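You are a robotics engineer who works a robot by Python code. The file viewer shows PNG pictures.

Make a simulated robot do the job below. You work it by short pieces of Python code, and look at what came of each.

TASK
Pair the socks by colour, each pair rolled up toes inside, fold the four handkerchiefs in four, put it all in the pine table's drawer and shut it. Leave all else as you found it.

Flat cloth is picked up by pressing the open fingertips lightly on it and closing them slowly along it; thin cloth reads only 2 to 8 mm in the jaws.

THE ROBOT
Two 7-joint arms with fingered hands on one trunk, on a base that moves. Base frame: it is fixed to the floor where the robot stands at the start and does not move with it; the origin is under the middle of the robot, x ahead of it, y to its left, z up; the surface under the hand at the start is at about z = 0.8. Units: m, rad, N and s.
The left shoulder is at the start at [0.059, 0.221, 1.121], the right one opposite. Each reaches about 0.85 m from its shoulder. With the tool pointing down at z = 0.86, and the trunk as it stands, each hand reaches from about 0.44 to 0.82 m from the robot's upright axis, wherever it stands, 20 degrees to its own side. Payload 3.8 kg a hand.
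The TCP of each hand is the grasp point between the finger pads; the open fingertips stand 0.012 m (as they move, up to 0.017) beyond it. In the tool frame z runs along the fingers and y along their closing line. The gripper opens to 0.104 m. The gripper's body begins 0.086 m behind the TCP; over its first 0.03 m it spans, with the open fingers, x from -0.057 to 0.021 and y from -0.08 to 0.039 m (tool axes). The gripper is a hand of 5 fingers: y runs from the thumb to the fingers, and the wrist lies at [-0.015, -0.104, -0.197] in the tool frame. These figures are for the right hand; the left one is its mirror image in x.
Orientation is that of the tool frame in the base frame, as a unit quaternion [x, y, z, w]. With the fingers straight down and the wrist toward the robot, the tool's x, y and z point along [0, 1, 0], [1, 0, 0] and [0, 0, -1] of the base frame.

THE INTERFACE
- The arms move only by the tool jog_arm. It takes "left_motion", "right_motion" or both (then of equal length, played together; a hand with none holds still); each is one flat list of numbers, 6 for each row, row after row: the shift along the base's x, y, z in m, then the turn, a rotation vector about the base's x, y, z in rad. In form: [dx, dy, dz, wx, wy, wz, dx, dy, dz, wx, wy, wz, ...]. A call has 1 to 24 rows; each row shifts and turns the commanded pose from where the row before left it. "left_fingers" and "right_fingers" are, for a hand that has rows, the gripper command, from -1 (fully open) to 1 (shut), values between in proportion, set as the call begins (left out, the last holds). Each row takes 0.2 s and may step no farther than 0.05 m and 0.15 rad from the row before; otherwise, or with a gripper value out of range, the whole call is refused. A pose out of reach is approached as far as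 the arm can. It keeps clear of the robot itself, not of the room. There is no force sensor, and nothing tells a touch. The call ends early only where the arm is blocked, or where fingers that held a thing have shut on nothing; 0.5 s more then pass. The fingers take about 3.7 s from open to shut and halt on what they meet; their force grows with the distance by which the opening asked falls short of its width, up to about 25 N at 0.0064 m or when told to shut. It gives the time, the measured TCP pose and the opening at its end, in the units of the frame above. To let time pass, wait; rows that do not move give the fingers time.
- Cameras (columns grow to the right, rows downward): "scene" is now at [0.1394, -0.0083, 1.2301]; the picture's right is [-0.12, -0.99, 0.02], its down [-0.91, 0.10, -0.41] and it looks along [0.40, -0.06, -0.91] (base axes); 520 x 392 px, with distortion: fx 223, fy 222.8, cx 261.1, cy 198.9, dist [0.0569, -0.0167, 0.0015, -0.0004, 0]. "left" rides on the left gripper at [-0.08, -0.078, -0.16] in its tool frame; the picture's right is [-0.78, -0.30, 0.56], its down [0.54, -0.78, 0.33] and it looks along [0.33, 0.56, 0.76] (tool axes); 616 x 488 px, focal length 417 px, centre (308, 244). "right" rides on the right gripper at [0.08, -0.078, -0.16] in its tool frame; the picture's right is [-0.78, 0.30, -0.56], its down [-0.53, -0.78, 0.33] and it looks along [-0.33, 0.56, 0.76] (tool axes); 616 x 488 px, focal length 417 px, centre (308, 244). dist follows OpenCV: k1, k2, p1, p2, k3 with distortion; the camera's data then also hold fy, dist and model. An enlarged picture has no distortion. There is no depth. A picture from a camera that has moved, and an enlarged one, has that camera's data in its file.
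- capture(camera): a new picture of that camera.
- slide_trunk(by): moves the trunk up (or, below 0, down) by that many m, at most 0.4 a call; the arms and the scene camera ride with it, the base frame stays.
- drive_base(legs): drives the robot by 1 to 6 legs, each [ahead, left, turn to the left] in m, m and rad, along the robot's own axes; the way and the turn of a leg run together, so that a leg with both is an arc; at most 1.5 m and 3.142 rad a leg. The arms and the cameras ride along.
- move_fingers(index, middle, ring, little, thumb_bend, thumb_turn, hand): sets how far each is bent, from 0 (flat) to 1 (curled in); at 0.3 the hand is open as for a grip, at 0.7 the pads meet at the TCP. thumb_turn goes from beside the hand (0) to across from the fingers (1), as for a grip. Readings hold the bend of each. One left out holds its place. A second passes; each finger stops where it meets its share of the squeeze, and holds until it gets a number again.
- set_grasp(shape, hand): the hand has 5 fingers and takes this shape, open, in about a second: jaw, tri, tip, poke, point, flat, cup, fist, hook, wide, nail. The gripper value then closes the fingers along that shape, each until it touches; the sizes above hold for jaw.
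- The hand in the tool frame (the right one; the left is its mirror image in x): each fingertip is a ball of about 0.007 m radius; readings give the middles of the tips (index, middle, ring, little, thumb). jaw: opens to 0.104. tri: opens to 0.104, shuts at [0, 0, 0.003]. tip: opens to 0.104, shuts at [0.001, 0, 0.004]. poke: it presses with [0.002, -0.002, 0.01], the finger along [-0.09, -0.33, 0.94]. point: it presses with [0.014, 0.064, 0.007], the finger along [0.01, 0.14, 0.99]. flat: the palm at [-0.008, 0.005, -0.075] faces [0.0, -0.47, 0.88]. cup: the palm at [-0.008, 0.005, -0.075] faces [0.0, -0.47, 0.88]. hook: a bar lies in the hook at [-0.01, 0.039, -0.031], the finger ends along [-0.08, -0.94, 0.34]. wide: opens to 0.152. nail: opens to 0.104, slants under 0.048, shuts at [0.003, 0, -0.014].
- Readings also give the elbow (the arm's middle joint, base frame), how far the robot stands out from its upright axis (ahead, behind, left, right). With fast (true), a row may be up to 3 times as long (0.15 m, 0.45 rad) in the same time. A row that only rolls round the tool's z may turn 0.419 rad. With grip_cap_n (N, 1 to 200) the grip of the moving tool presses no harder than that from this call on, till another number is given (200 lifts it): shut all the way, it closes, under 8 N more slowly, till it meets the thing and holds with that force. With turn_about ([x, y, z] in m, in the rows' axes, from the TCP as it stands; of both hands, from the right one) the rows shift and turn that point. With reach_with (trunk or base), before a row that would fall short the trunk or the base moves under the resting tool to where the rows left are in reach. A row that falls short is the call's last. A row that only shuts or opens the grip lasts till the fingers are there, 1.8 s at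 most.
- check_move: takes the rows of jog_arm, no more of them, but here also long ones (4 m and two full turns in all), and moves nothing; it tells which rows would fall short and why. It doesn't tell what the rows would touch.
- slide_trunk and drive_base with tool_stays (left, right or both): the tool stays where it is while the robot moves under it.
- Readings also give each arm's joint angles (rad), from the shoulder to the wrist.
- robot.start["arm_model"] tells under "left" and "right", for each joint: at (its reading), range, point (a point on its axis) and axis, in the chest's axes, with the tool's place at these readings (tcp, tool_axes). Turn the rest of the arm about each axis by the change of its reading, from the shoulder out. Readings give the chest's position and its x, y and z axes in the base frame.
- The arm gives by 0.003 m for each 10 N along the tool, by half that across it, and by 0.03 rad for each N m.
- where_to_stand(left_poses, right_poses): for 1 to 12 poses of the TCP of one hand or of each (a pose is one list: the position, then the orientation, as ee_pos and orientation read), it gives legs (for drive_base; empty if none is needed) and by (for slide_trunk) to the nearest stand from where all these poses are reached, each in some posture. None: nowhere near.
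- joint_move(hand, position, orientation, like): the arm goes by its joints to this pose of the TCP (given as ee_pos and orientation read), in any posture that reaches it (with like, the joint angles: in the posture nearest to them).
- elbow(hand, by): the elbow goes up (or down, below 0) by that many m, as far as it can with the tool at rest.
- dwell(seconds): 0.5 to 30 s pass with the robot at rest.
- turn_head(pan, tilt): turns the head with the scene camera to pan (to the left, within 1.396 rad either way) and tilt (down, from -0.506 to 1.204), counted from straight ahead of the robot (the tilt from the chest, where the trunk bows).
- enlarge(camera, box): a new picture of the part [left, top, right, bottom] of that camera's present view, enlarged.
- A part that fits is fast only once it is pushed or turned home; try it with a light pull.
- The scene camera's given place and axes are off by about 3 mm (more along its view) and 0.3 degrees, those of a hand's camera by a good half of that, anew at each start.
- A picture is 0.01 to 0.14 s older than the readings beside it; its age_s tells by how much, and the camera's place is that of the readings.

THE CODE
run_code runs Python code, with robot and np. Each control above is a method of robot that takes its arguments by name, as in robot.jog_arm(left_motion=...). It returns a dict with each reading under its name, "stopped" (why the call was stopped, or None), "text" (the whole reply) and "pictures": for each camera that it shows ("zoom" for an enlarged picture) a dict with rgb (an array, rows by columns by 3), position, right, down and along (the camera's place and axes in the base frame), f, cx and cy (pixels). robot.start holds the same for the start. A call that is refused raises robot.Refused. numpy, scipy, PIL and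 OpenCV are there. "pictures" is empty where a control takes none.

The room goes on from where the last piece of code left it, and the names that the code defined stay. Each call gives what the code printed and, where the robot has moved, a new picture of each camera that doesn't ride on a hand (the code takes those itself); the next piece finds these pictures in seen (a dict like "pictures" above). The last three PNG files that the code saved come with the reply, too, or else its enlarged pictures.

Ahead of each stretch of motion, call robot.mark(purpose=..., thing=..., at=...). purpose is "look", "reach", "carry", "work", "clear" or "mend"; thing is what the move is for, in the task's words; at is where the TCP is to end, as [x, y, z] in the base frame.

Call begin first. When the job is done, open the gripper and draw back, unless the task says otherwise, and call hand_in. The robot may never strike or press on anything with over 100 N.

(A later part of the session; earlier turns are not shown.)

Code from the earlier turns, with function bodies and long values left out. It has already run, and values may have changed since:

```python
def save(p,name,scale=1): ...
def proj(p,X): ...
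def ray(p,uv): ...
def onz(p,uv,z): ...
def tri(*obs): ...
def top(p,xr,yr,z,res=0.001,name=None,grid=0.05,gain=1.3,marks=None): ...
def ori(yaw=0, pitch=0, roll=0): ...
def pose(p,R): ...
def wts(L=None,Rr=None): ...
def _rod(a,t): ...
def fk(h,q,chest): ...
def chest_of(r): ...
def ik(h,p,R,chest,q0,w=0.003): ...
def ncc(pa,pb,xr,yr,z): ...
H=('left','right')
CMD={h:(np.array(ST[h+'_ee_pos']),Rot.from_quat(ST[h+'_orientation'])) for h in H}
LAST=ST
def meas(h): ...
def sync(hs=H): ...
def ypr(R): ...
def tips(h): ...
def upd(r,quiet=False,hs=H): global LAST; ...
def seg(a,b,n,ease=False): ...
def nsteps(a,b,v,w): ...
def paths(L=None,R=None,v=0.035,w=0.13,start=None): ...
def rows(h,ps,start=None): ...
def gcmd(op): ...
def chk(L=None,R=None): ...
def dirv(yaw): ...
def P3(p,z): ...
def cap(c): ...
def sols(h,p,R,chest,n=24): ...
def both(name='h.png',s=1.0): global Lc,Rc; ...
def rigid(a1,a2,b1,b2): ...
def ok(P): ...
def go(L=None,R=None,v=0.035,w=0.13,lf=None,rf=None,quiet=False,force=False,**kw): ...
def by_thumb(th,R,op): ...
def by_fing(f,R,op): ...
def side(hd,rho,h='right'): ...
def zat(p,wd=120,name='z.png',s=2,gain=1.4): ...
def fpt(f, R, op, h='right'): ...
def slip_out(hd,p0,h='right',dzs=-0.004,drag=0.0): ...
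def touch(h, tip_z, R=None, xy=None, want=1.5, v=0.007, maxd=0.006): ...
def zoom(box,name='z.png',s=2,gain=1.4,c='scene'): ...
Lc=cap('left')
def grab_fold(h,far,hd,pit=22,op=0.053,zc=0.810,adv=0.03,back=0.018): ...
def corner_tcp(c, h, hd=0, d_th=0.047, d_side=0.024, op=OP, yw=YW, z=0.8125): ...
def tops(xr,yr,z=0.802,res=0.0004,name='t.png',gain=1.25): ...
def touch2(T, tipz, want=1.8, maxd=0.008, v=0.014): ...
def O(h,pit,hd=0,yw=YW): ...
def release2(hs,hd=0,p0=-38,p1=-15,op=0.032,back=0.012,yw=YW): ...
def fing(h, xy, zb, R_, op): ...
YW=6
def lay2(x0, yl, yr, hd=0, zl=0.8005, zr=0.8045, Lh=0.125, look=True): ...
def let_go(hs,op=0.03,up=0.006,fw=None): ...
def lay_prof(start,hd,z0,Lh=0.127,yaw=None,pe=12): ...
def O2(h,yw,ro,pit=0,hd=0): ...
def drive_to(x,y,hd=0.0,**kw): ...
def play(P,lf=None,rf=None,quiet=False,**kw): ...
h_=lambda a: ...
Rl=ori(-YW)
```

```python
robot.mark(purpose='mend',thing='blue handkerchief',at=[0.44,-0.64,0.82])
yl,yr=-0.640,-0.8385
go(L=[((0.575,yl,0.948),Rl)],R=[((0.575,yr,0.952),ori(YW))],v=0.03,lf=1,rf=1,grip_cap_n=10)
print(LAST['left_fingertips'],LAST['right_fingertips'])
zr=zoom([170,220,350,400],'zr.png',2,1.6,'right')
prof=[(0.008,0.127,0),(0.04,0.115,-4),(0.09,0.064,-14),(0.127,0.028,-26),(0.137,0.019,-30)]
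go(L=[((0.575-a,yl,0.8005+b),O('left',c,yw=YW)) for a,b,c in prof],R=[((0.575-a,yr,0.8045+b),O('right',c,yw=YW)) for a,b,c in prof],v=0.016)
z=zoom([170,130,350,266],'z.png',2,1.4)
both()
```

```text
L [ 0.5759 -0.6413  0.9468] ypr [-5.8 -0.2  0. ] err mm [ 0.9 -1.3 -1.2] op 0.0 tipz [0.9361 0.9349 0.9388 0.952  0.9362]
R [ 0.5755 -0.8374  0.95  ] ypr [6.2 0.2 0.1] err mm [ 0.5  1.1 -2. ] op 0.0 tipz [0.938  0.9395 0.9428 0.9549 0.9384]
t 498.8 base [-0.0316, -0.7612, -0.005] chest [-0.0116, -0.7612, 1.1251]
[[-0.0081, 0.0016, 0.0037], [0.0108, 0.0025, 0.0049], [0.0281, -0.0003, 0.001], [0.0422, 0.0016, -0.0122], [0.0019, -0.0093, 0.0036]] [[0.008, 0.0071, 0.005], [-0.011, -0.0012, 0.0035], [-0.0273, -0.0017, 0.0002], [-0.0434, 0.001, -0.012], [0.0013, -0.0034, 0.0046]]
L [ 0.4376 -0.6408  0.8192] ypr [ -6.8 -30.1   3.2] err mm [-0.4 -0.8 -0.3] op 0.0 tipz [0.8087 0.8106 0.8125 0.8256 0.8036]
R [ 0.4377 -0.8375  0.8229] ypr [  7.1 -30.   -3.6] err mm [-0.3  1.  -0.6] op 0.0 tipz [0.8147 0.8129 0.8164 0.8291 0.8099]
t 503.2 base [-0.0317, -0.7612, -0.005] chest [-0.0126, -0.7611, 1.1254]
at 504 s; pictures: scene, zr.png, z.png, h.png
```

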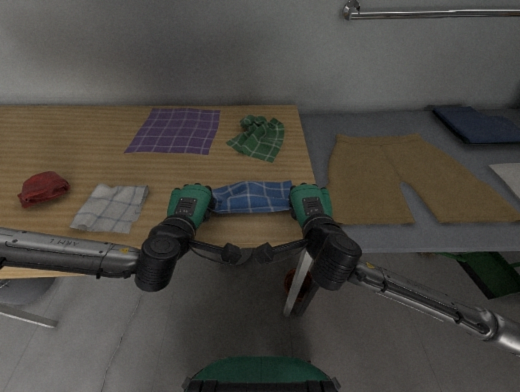

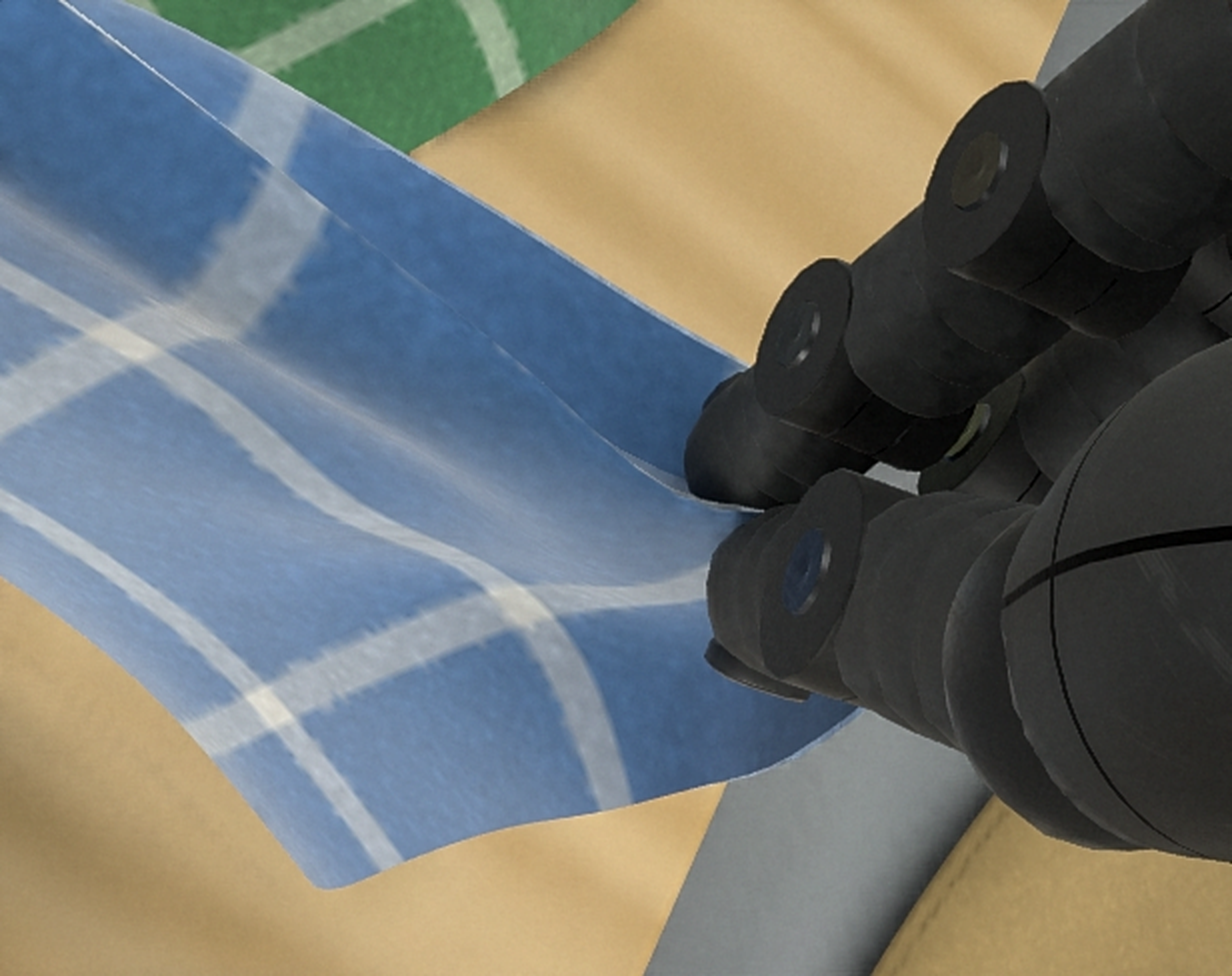

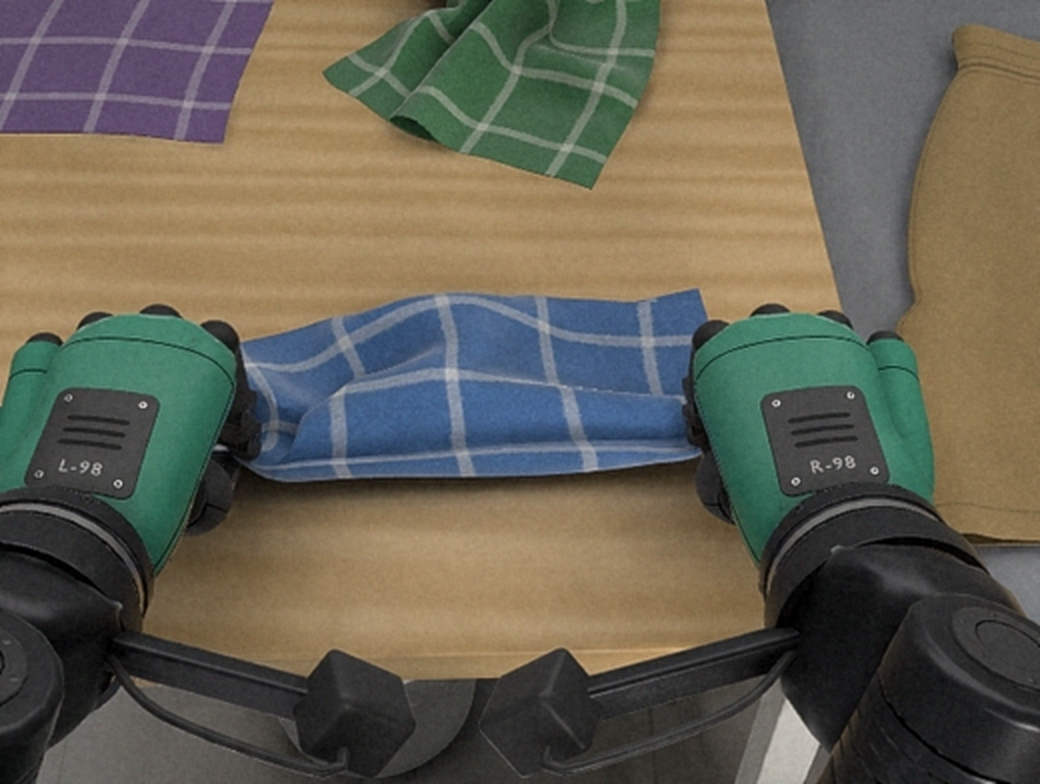

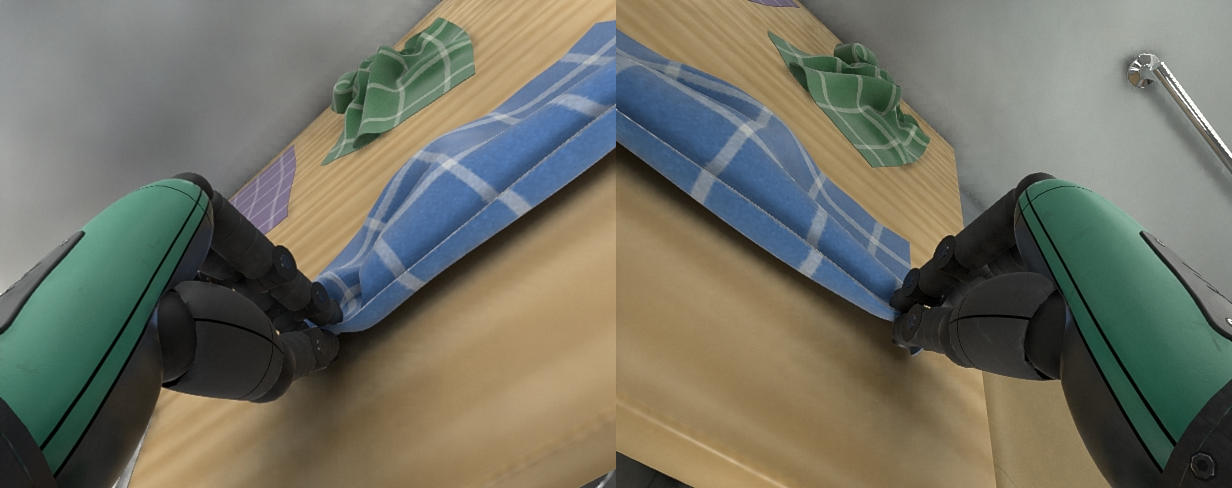

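```python
z=zoom([205,165,305,225],'z.png',2,1.6)
zl=zoom([280,20,616,350],'zl.png',2,1.3,'left')
zr=zoom([0,20,336,350],'zr.png',2,1.3,'right')
```

```text
at 504 s; pictures: z.png, zl.png, zr.png
```

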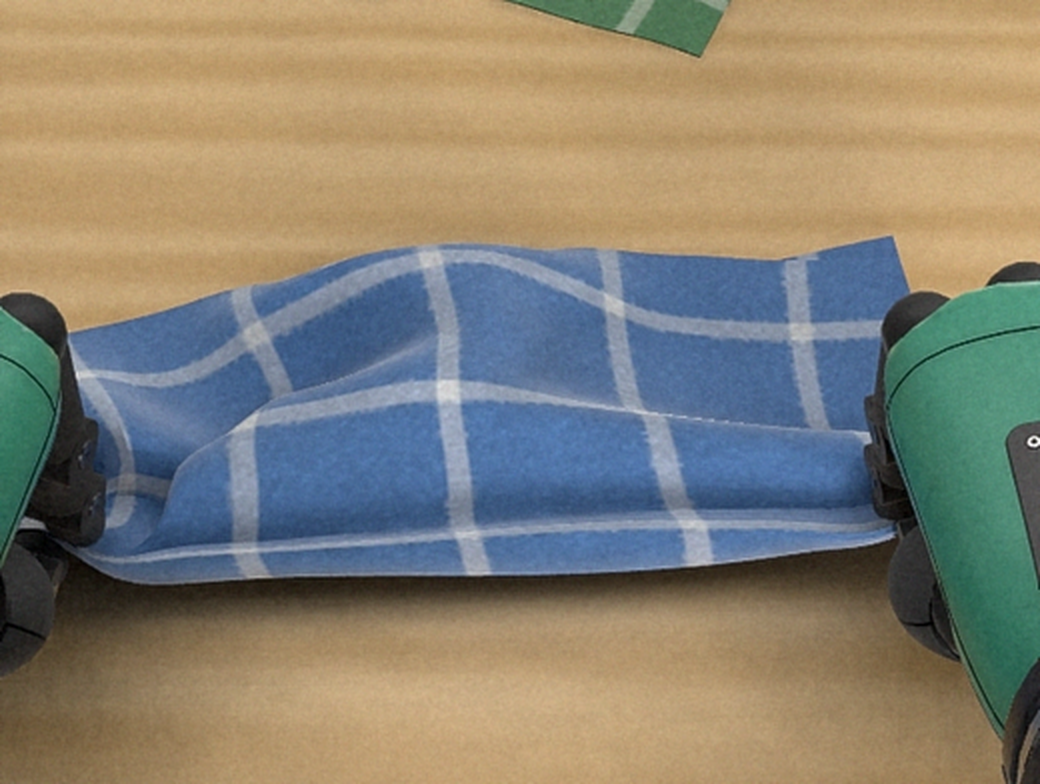

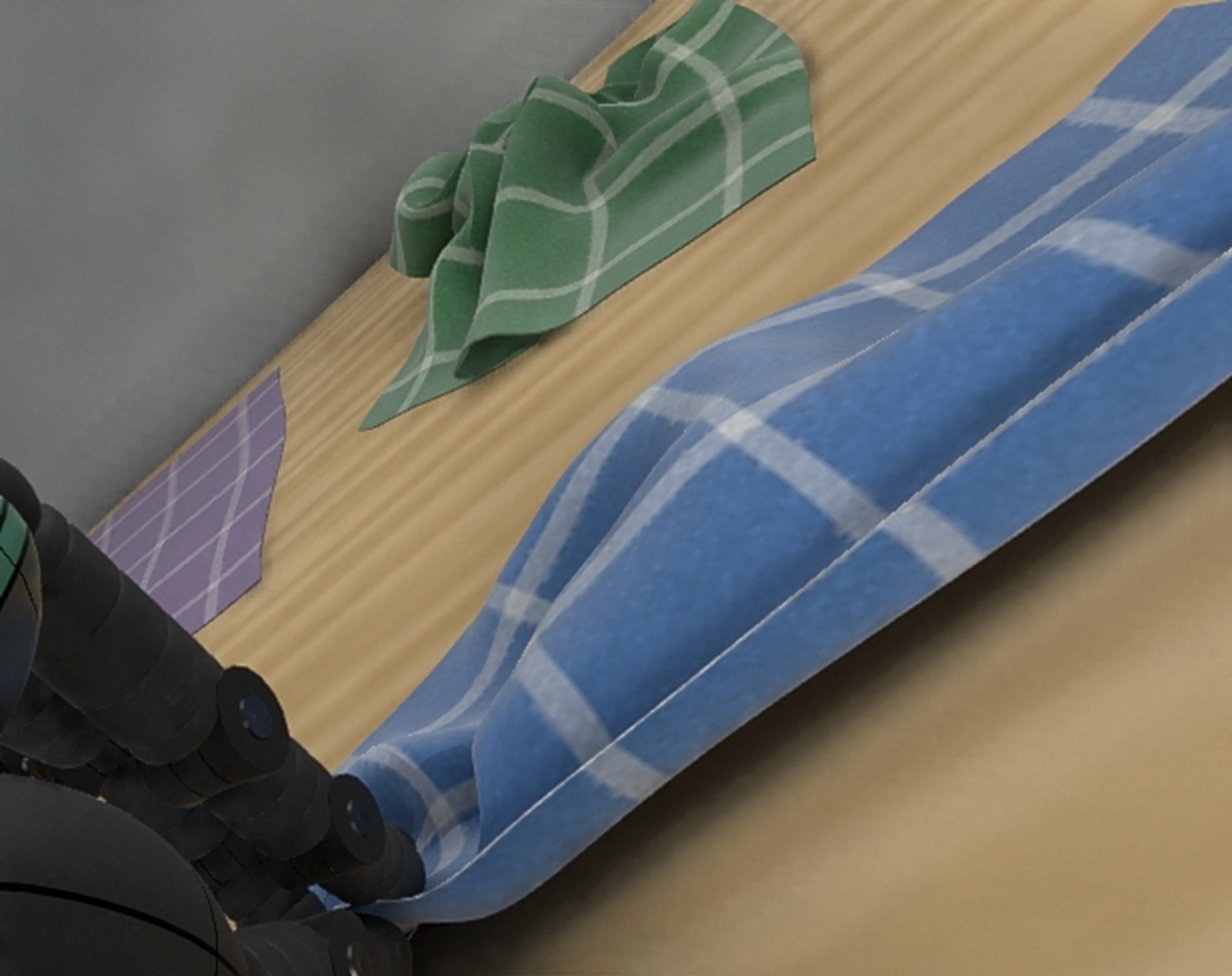

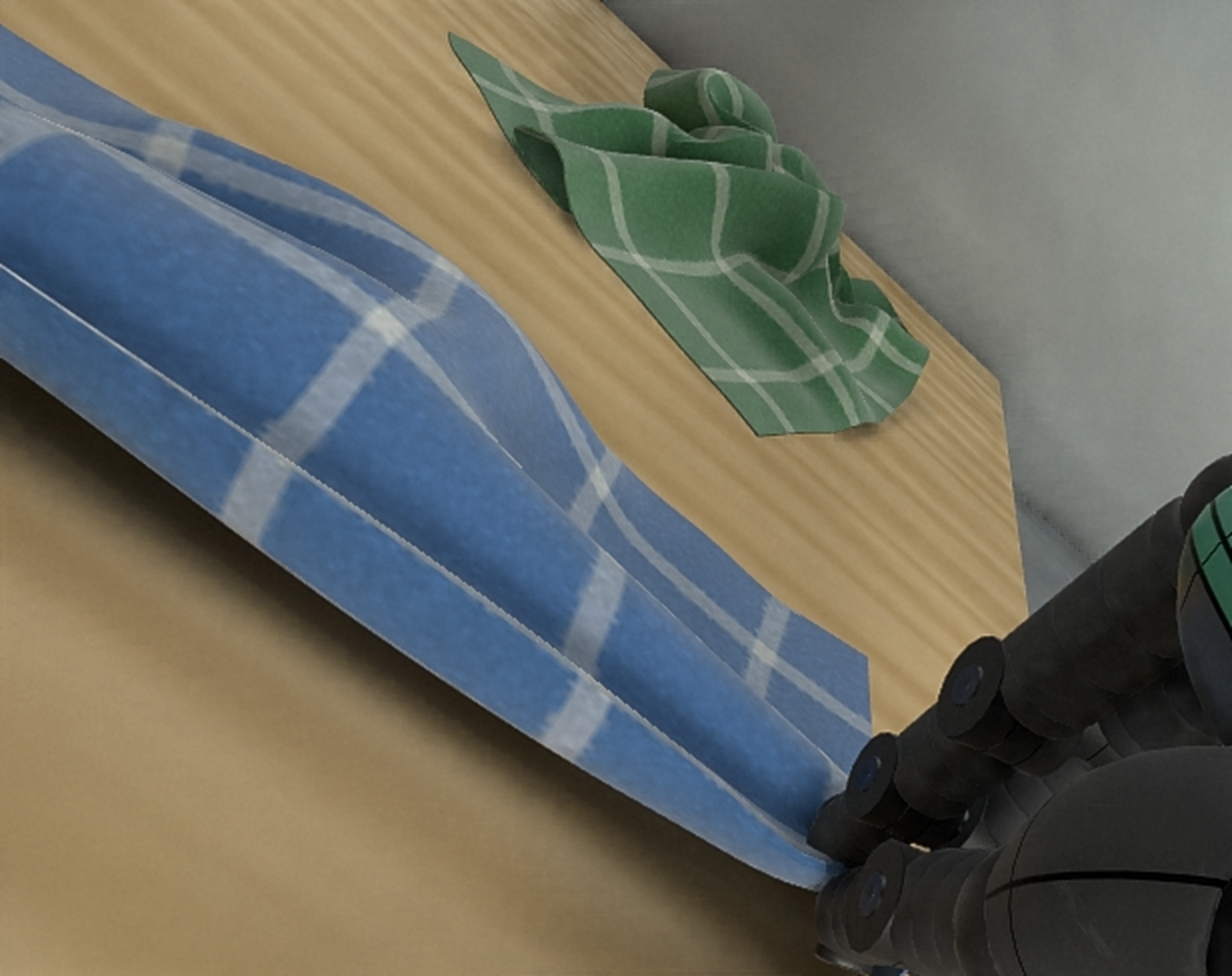

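```python
go(L=[((0.45,yl,0.87),O('left',-15,yw=YW)),((0.465,yl,0.953),Rl)],R=[((0.45,yr,0.874),O('right',-15,yw=YW)),((0.465,yr,0.957),ori(YW))],v=0.025)
print(LAST['right_bend'],LAST['right_fingertips'])
zr=zoom([100,150,350,400],'zr0.png',2,1.6,'right')
r=robot.move_fingers(hand='right',middle=0.68,ring=0.64); upd(r)
print(LAST['right_bend'],LAST['right_fingertips'])
zr=zoom([100,150,350,400],'zr.png',2,1.6,'right')
z=zoom([170,130,350,266],'z.png',2,1.4)
```

```text
L [ 0.4655 -0.6401  0.9515] ypr [-5.8  0.   0.2] err mm [ 0.5 -0.1 -1.5] op 0.0 tipz [0.9403 0.9403 0.9436 0.9568 0.94  ]
R [ 0.4651 -0.8375  0.9562] ypr [5.9 0.2 0. ] err mm [ 0.1  1.  -0.8] op 0.0 tipz [0.943  0.9455 0.949  0.9612 0.9442]
t 505.4 base [-0.0317, -0.7612, -0.005] chest [-0.0135, -0.7612, 1.1293]
[0.65, 0.71, 0.72, 0.72, 0.32, 1.0] [[0.0079, 0.0076, 0.0062], [-0.0121, 0.0003, 0.0037], [-0.0273, -0.0017, 0.0002], [-0.0434, 0.001, -0.012], [0.0023, -0.0027, 0.005]]
L [ 0.466  -0.6404  0.952 ] ypr [-5.8 -0.2  0.1] err mm [ 1.  -0.4 -1. ] op 0.0 tipz [0.9408 0.9408 0.944  0.9573 0.9405]
R [ 0.4653 -0.838   0.9561] ypr [5.9 0.2 0. ] err mm [ 0.3  0.5 -0.9] op 0.0 tipz [0.9429 0.9454 0.9493 0.9611 0.9449]
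t 507.4 base [-0.0316, -0.7612, -0.005] chest [-0.0134, -0.7613, 1.1293]
[0.65, 0.68, 0.69, 0.72, 0.32, 1.0] [[0.0079, 0.0076, 0.0062], [-0.0114, 0.0099, 0.0037], [-0.0273, 0.0083, -0.0002], [-0.0434, 0.001, -0.012], [0.0, -0.0019, 0.0042]]
at 508 s; pictures: scene, zr0.png, zr.png, z.png
```

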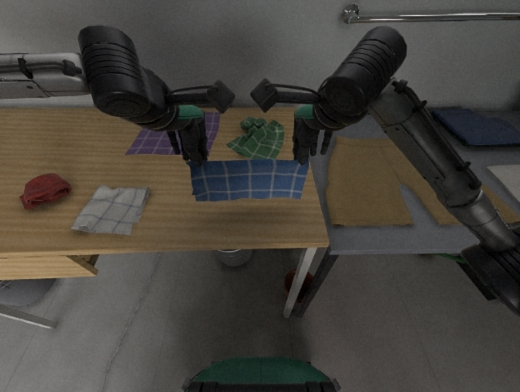

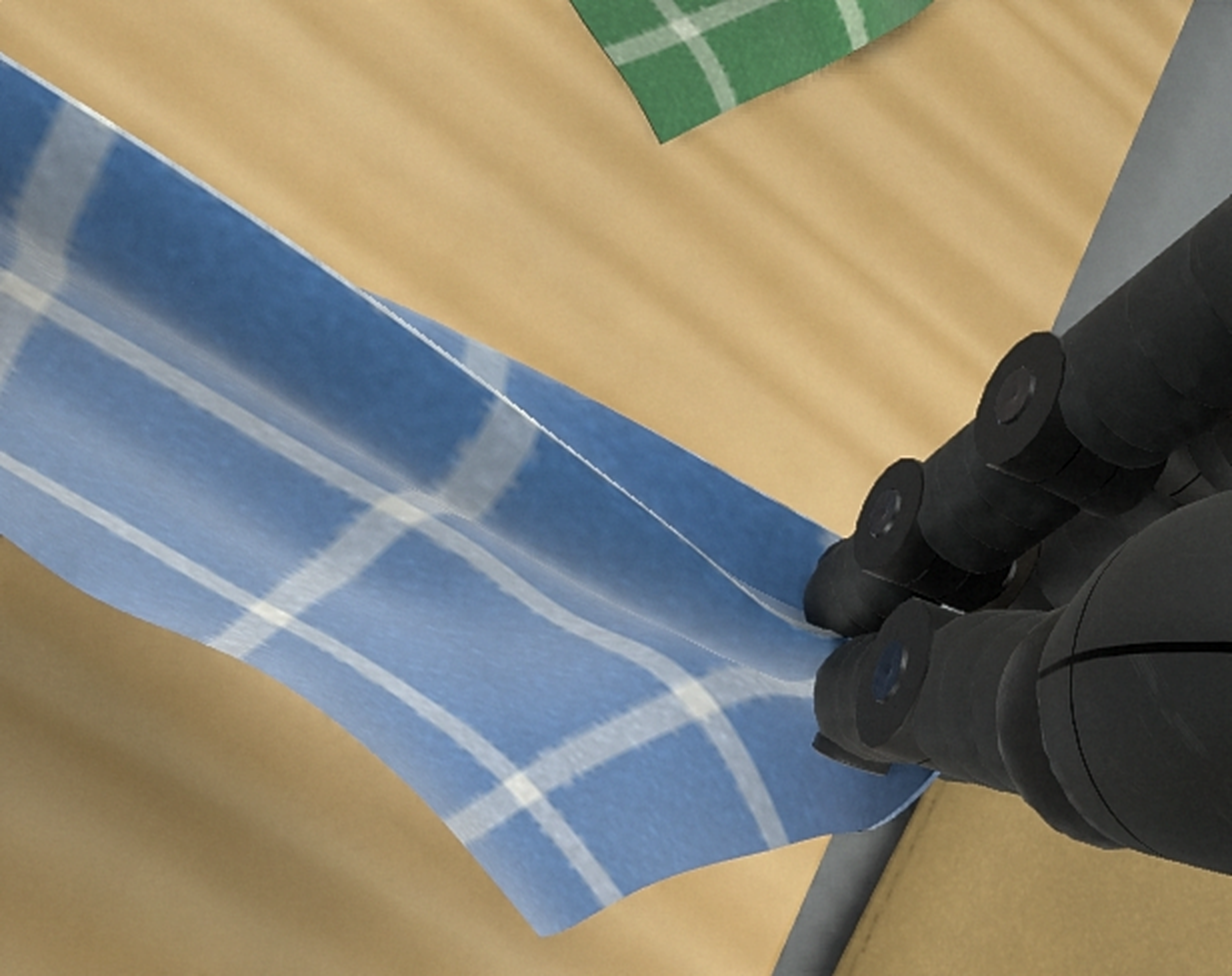

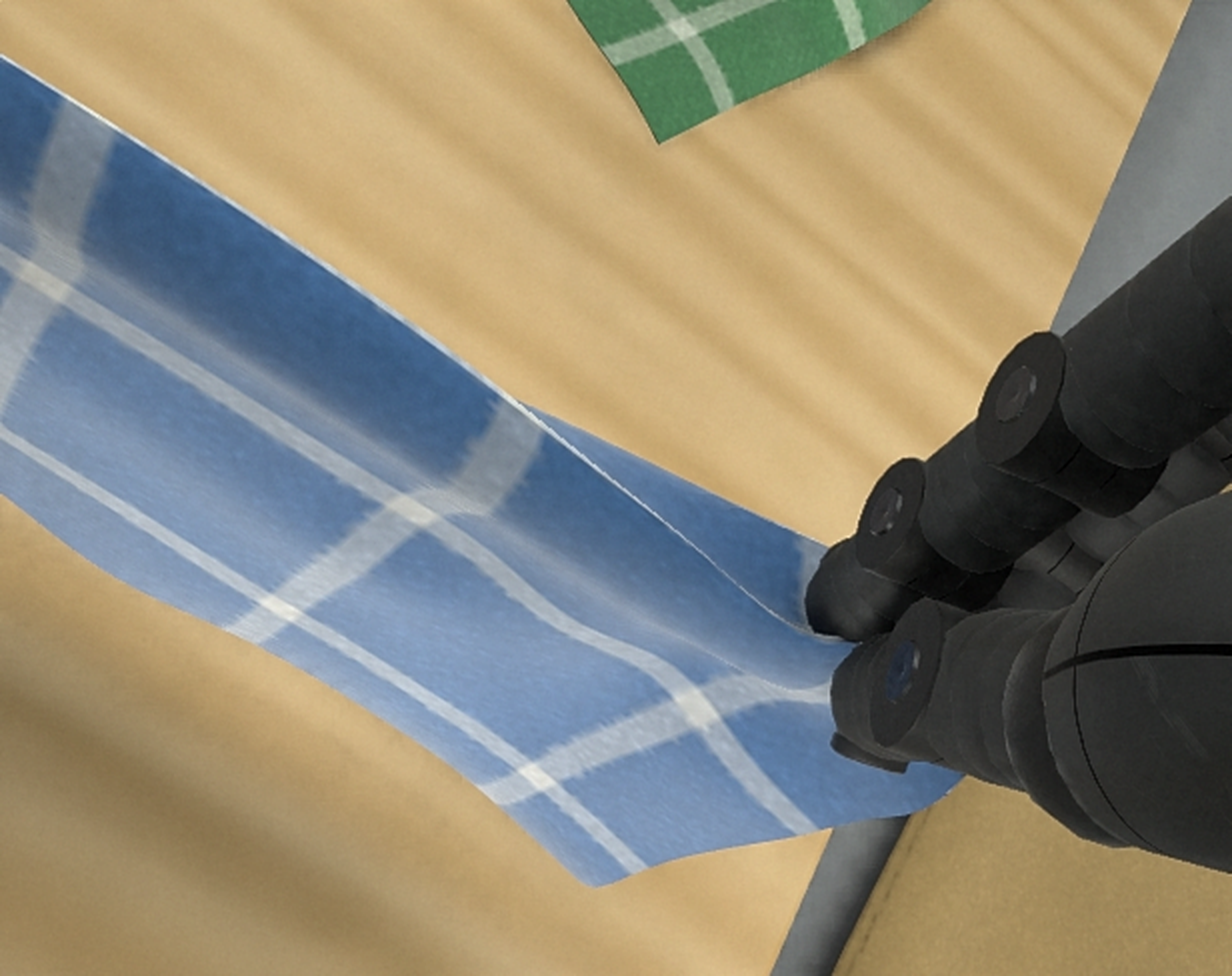

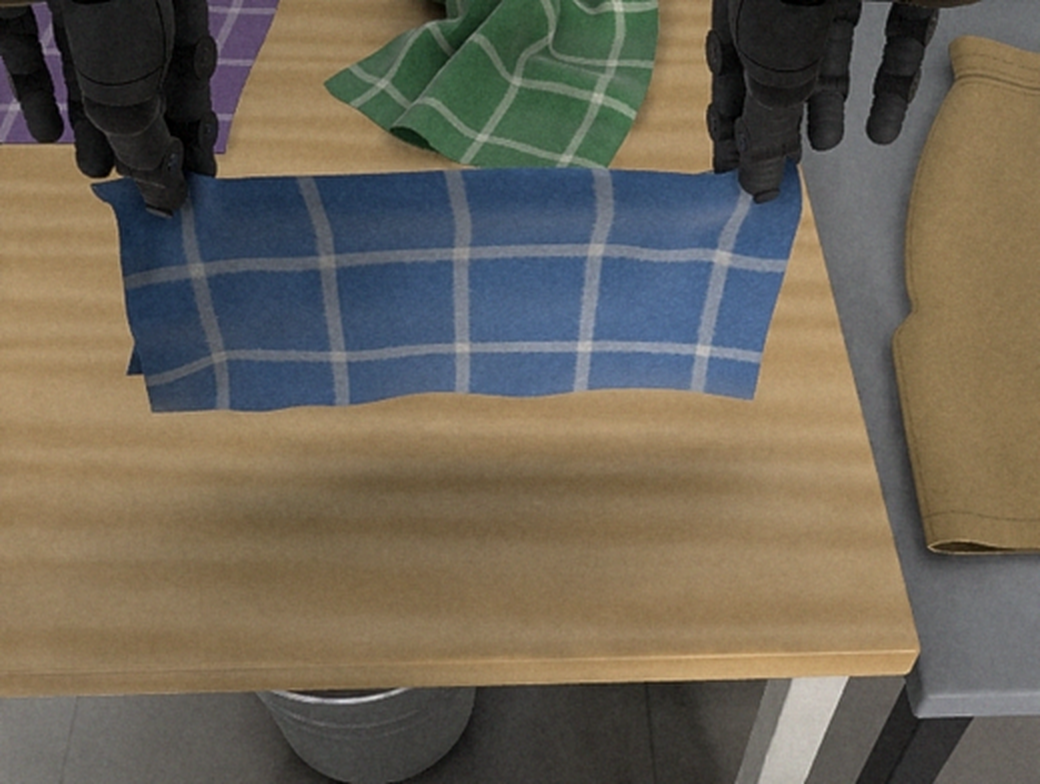

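```python
x0=0.42
prof=[(0.0,0.140,0),(0.018,0.125,0),(0.055,0.113,3),(0.105,0.064,8),(0.140,0.028,14),(0.150,0.018,16)]
go(L=[((x0+a,yl,0.8005+b),O('left',c,yw=YW)) for a,b,c in prof],R=[((x0+a,yr,0.8045+b),O('right',c,yw=YW)) for a,b,c in prof],v=0.017)
z=zoom([170,130,350,266],'z0.png',2,1.4)
let_go(H,up=0.008)
go(L=[(CMD['left'][0]+[0.0,0,0.04],O('left',10,yw=15))],R=[(CMD['right'][0]+[0,0,0.04],O('right',8,yw=YW))],v=0.025,quiet=True)
z=zoom([170,130,350,266],'z.png',2,1.4)
both()
```

```text
L [ 0.5704 -0.6412  0.817 ] ypr [-6.3 16.1 -2. ] err mm [ 0.4 -1.2 -1.5] op 0.0 tipz [0.8055 0.8054 0.8082 0.8199 0.8083]
R [ 0.5702 -0.8371  0.8218] ypr [ 6.5 15.7  2. ] err mm [ 0.2  1.4 -0.7] op 0.0 tipz [0.8071 0.8069 0.8088 0.8246 0.8126]
t 511.9 base [-0.0316, -0.7612, -0.005] chest [-0.0119, -0.7614, 1.1255]
L [ 0.571  -0.6405  0.8248] ypr [-6.3 15.8 -2. ] err mm [ 1.  -0.5 -1.7] op 0.0296 tipz [0.8084 0.8079 0.8106 0.8208 0.8211]
R [ 0.5704 -0.8381  0.8293] ypr [ 6.3 16.1  2. ] err mm [ 0.4  0.4 -1.2] op 0.031 tipz [0.8119 0.812  0.8154 0.8254 0.8256]
t 514.3 base [-0.0316, -0.7612, -0.005] chest [-0.0117, -0.7613, 1.1254]
at 515 s; pictures: scene, z0.png, z.png, h.png
```

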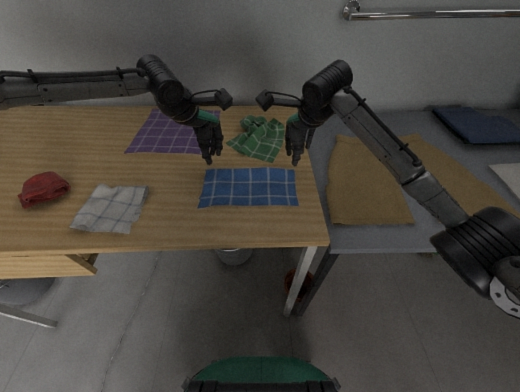

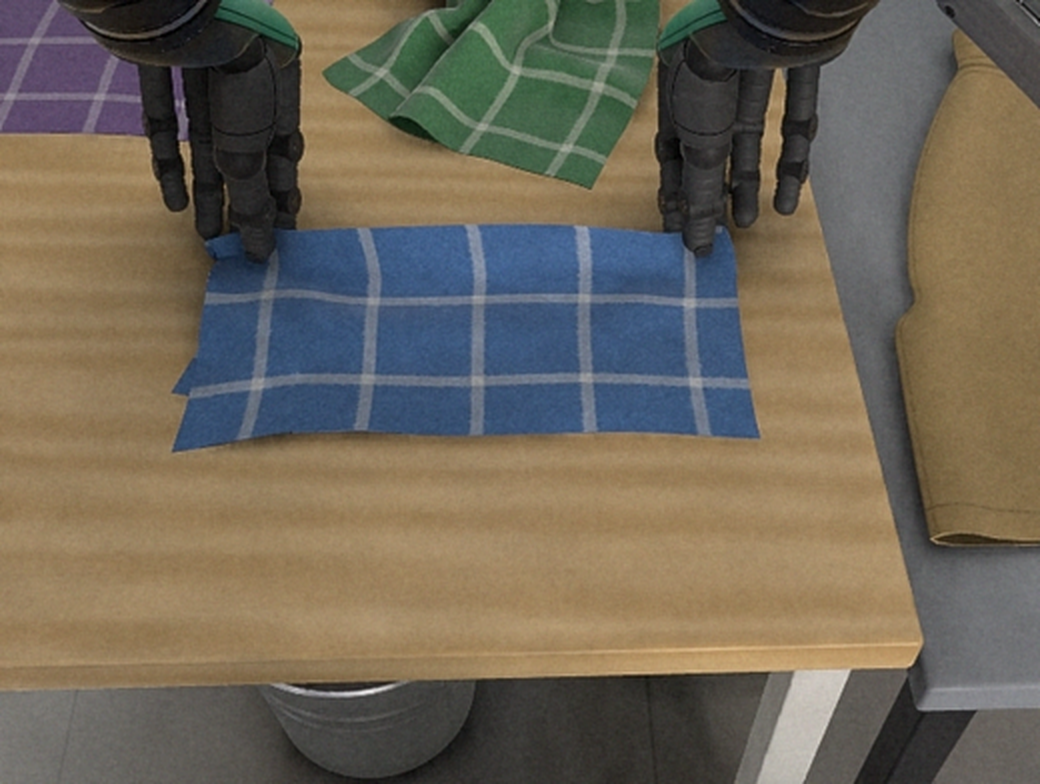

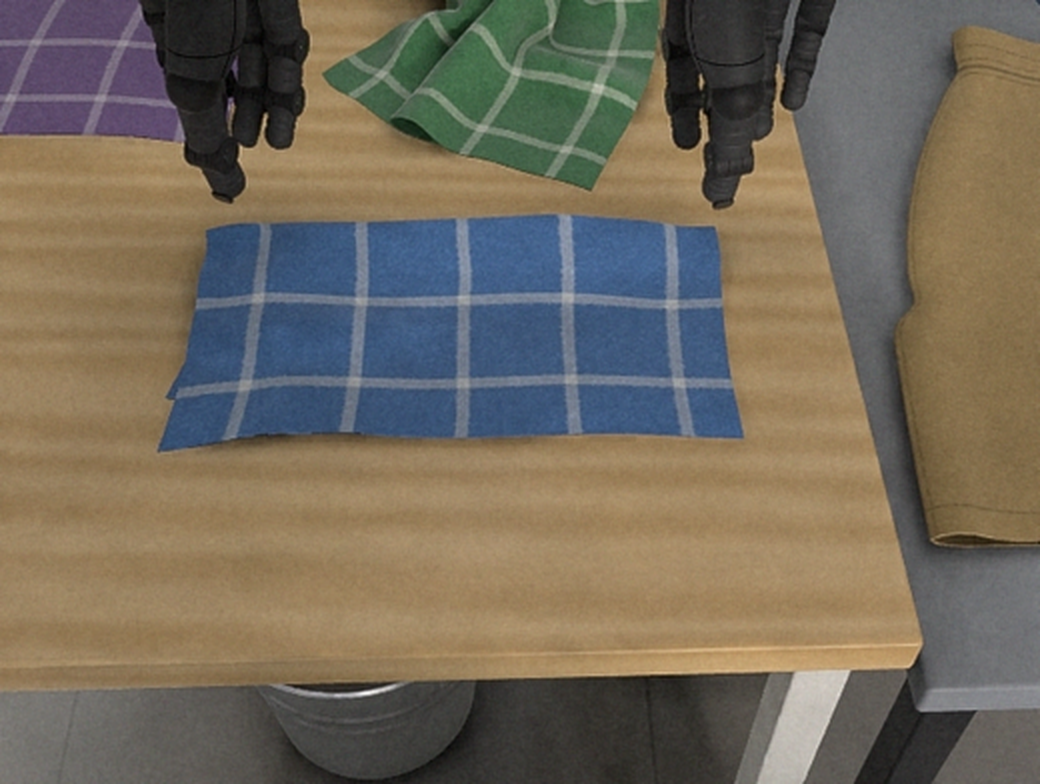

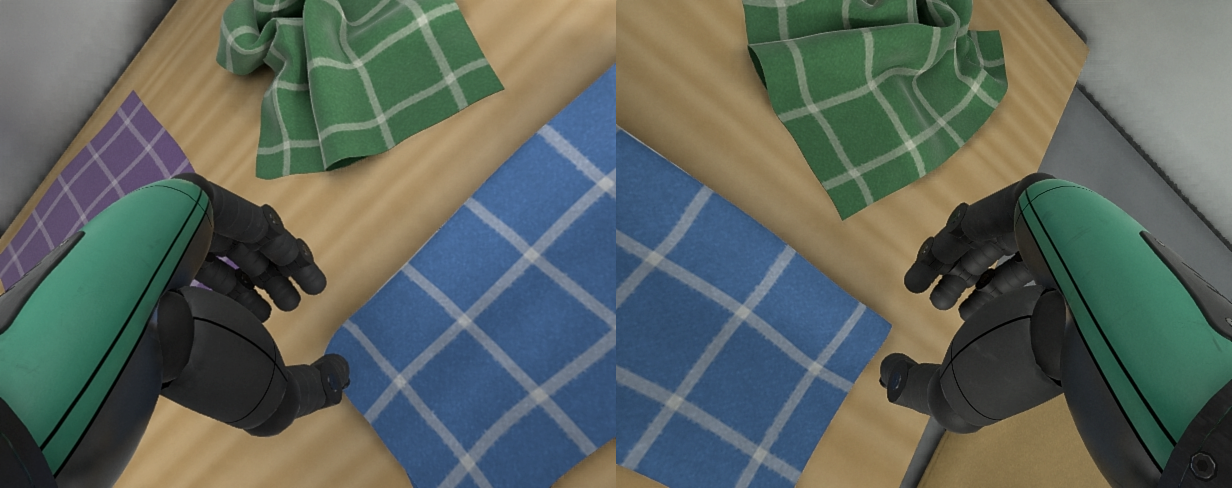

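```python
top(z,(0.42,0.62),(-0.90,-0.58),0.805,0.0004,'t0.png',gain=1.4)
robot.mark(purpose='reach',thing='blue handkerchief',at=[0.522,-0.853,0.812])
go(L=[((0.55,-0.72,0.875),ori(-50)),((0.522,-0.848,0.85),ori(-90))],R=[((0.55,-0.97,0.91),ori(10,4)),((0.52,-1.06,0.93),ori(10))],v=0.04,w=0.15,lf=gcmd(0.028))
both()
top(Lc,(0.43,0.61),(-0.92,-0.76),0.804,0.0003,'t.png',gain=1.25,marks=[t[:2] for t in tips('left')]+[meas('left')[0][:2]])
```

```text
L [ 0.5221 -0.8484  0.8484] ypr [-90.1  -0.3  -0.3] err mm [ 0.1 -0.4 -1.6] op 0.0287 tipz [0.8369 0.8378 0.842  0.8534 0.8385]
R [ 0.5197 -1.0604  0.9296] ypr [10.1  0.  -0.2] err mm [-0.3 -0.4 -0.4] op 0.031 tipz [0.918  0.9185 0.9227 0.9342 0.9194]
t 518.2 base [-0.0316, -0.7612, -0.005] chest [-0.0117, -0.7614, 1.1251]
at 518 s; pictures: scene, t0.png, h.png, t.png
```

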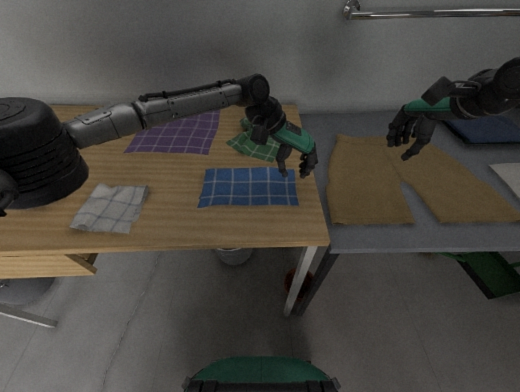

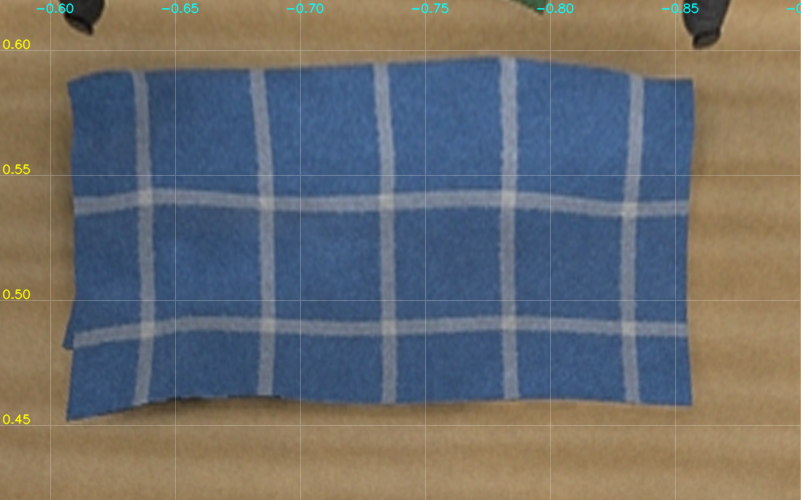

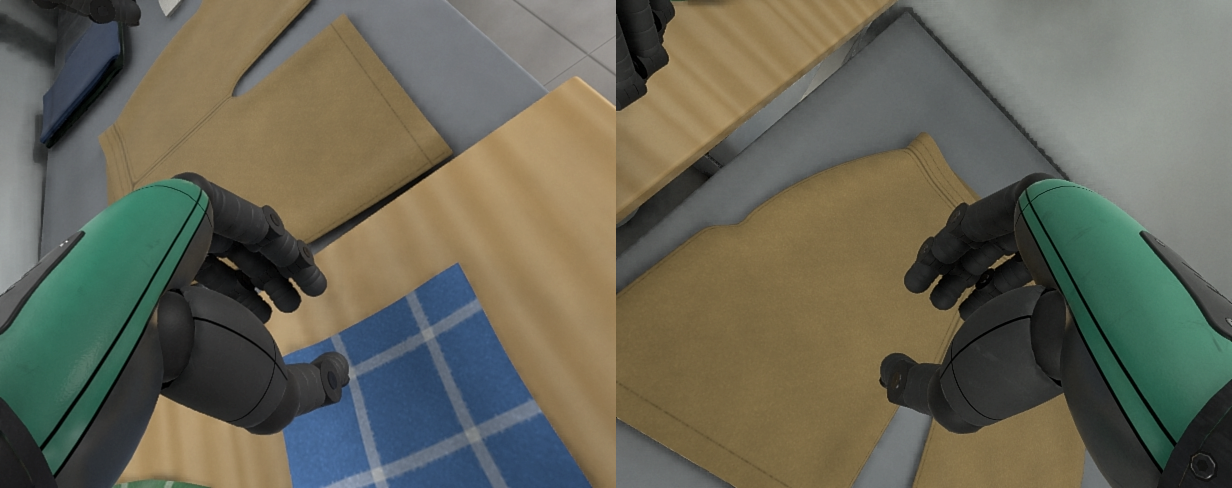

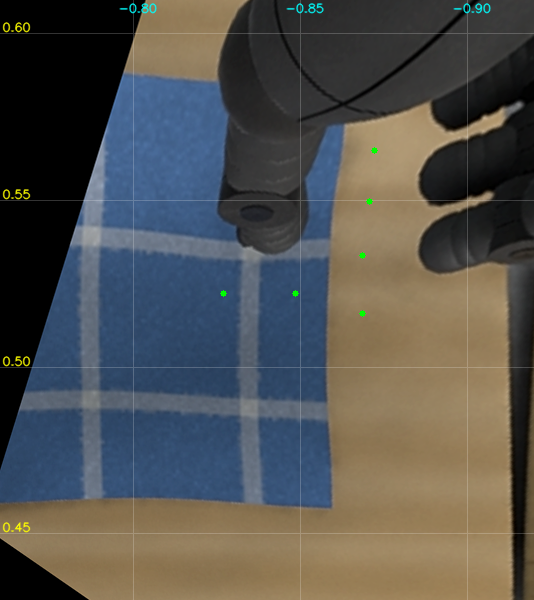

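```python
touch2({'left':((0.524,-0.849),ori(-90))},{'left':0.7998},want=1.4)
robot.mark(purpose='work',thing='blue handkerchief',at=[0.524,-0.635,0.822])
play({'left':[CMD['left']]*6},lf=1,grip_cap_n=10)
print(LAST['left_fingertips'])
zl=zoom([240,200,520,420],'zl.png',2,1.6,'left')
z=zoom([240,150,330,220],'z.png',2,1.6)
```

```text
left give 2.3 cmd z 0.8095 tipz [0.8002 0.8011 0.8054 0.8169 0.802 ]
L [ 0.5248 -0.8502  0.811 ] ypr [-90.   -0.3  -0.1] err mm [ 0.8 -1.2  1.5] op 0.0 tipz [0.7998 0.8012 0.8032 0.8156 0.8033]
t 522.5 base [-0.0316, -0.7612, -0.005] chest [-0.0124, -0.7613, 1.125]
[[-0.0061, 0.0019, 0.0042], [0.0108, 0.001, 0.0028], [0.0288, -0.0012, 0.0007], [0.0425, 0.0022, -0.0117], [0.0007, -0.0044, 0.0007]]
at 523 s; pictures: scene, zl.png, z.png
```

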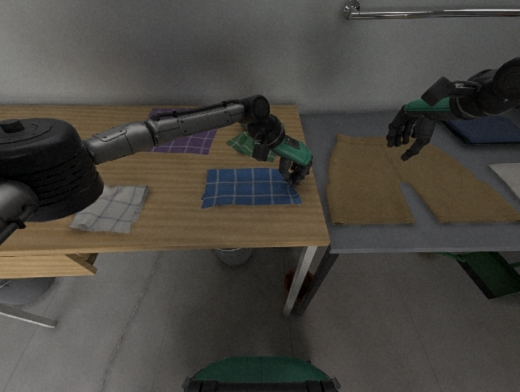

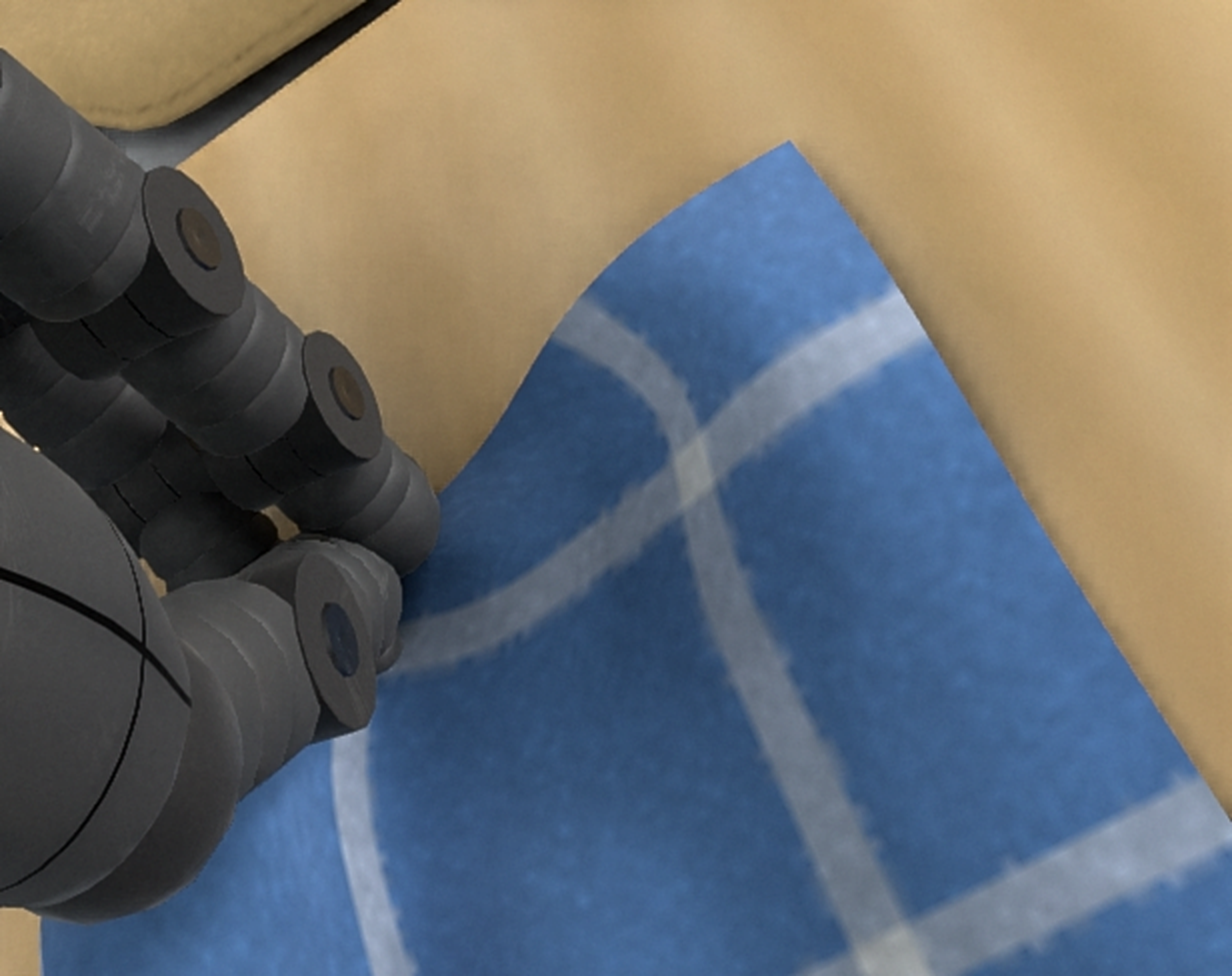

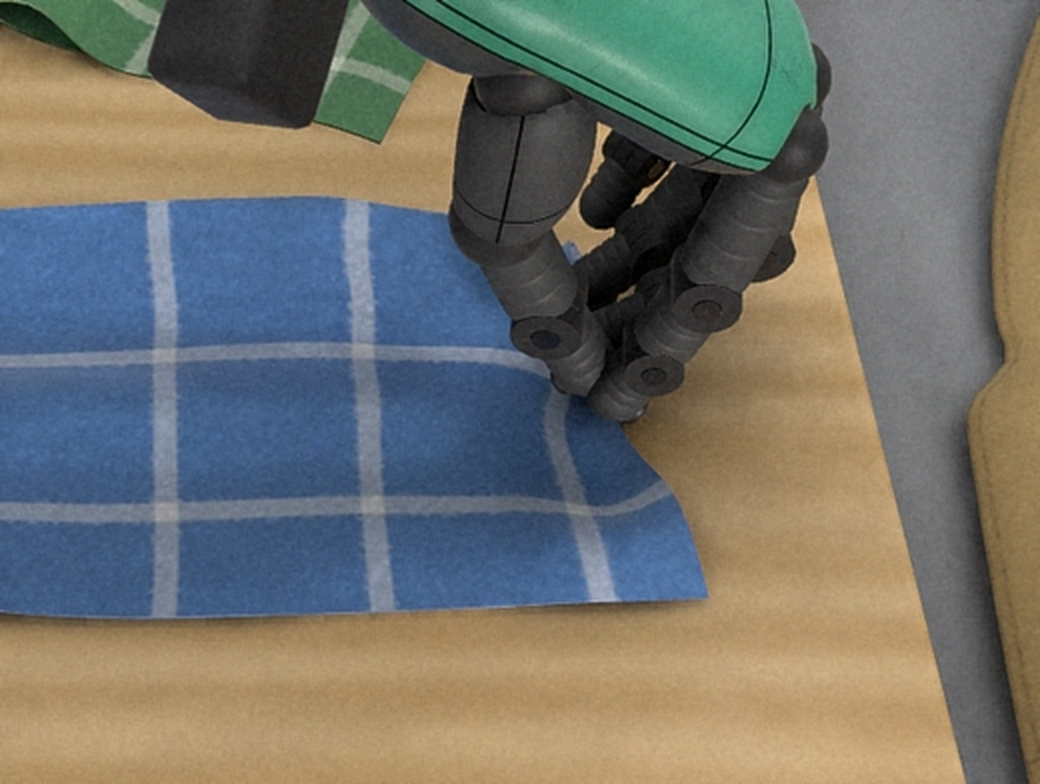

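```python
go(L=[((0.524,-0.846,0.836),ori(-90))],v=0.012)
print(LAST['left_fingertips'])
zl=zoom([240,200,520,420],'zl.png',2,1.6,'left')
z=zoom([240,150,330,220],'z.png',2,1.6)
```

```text
L [ 0.5249 -0.846   0.835 ] ypr [-90.   -0.3  -0.1] err mm [ 0.9  0.  -1. ] op 0.0 tipz [0.8238 0.8244 0.8271 0.8402 0.8273]
t 523.6 base [-0.0316, -0.7612, -0.005] chest [-0.0118, -0.7615, 1.1251]
[[-0.0061, 0.0019, 0.0042], [0.0111, 0.0011, 0.0036], [0.0278, 0.0024, 0.0009], [0.0429, 0.005, -0.0123], [0.0007, -0.0044, 0.0007]]
at 524 s; pictures: scene, zl.png, z.png
```

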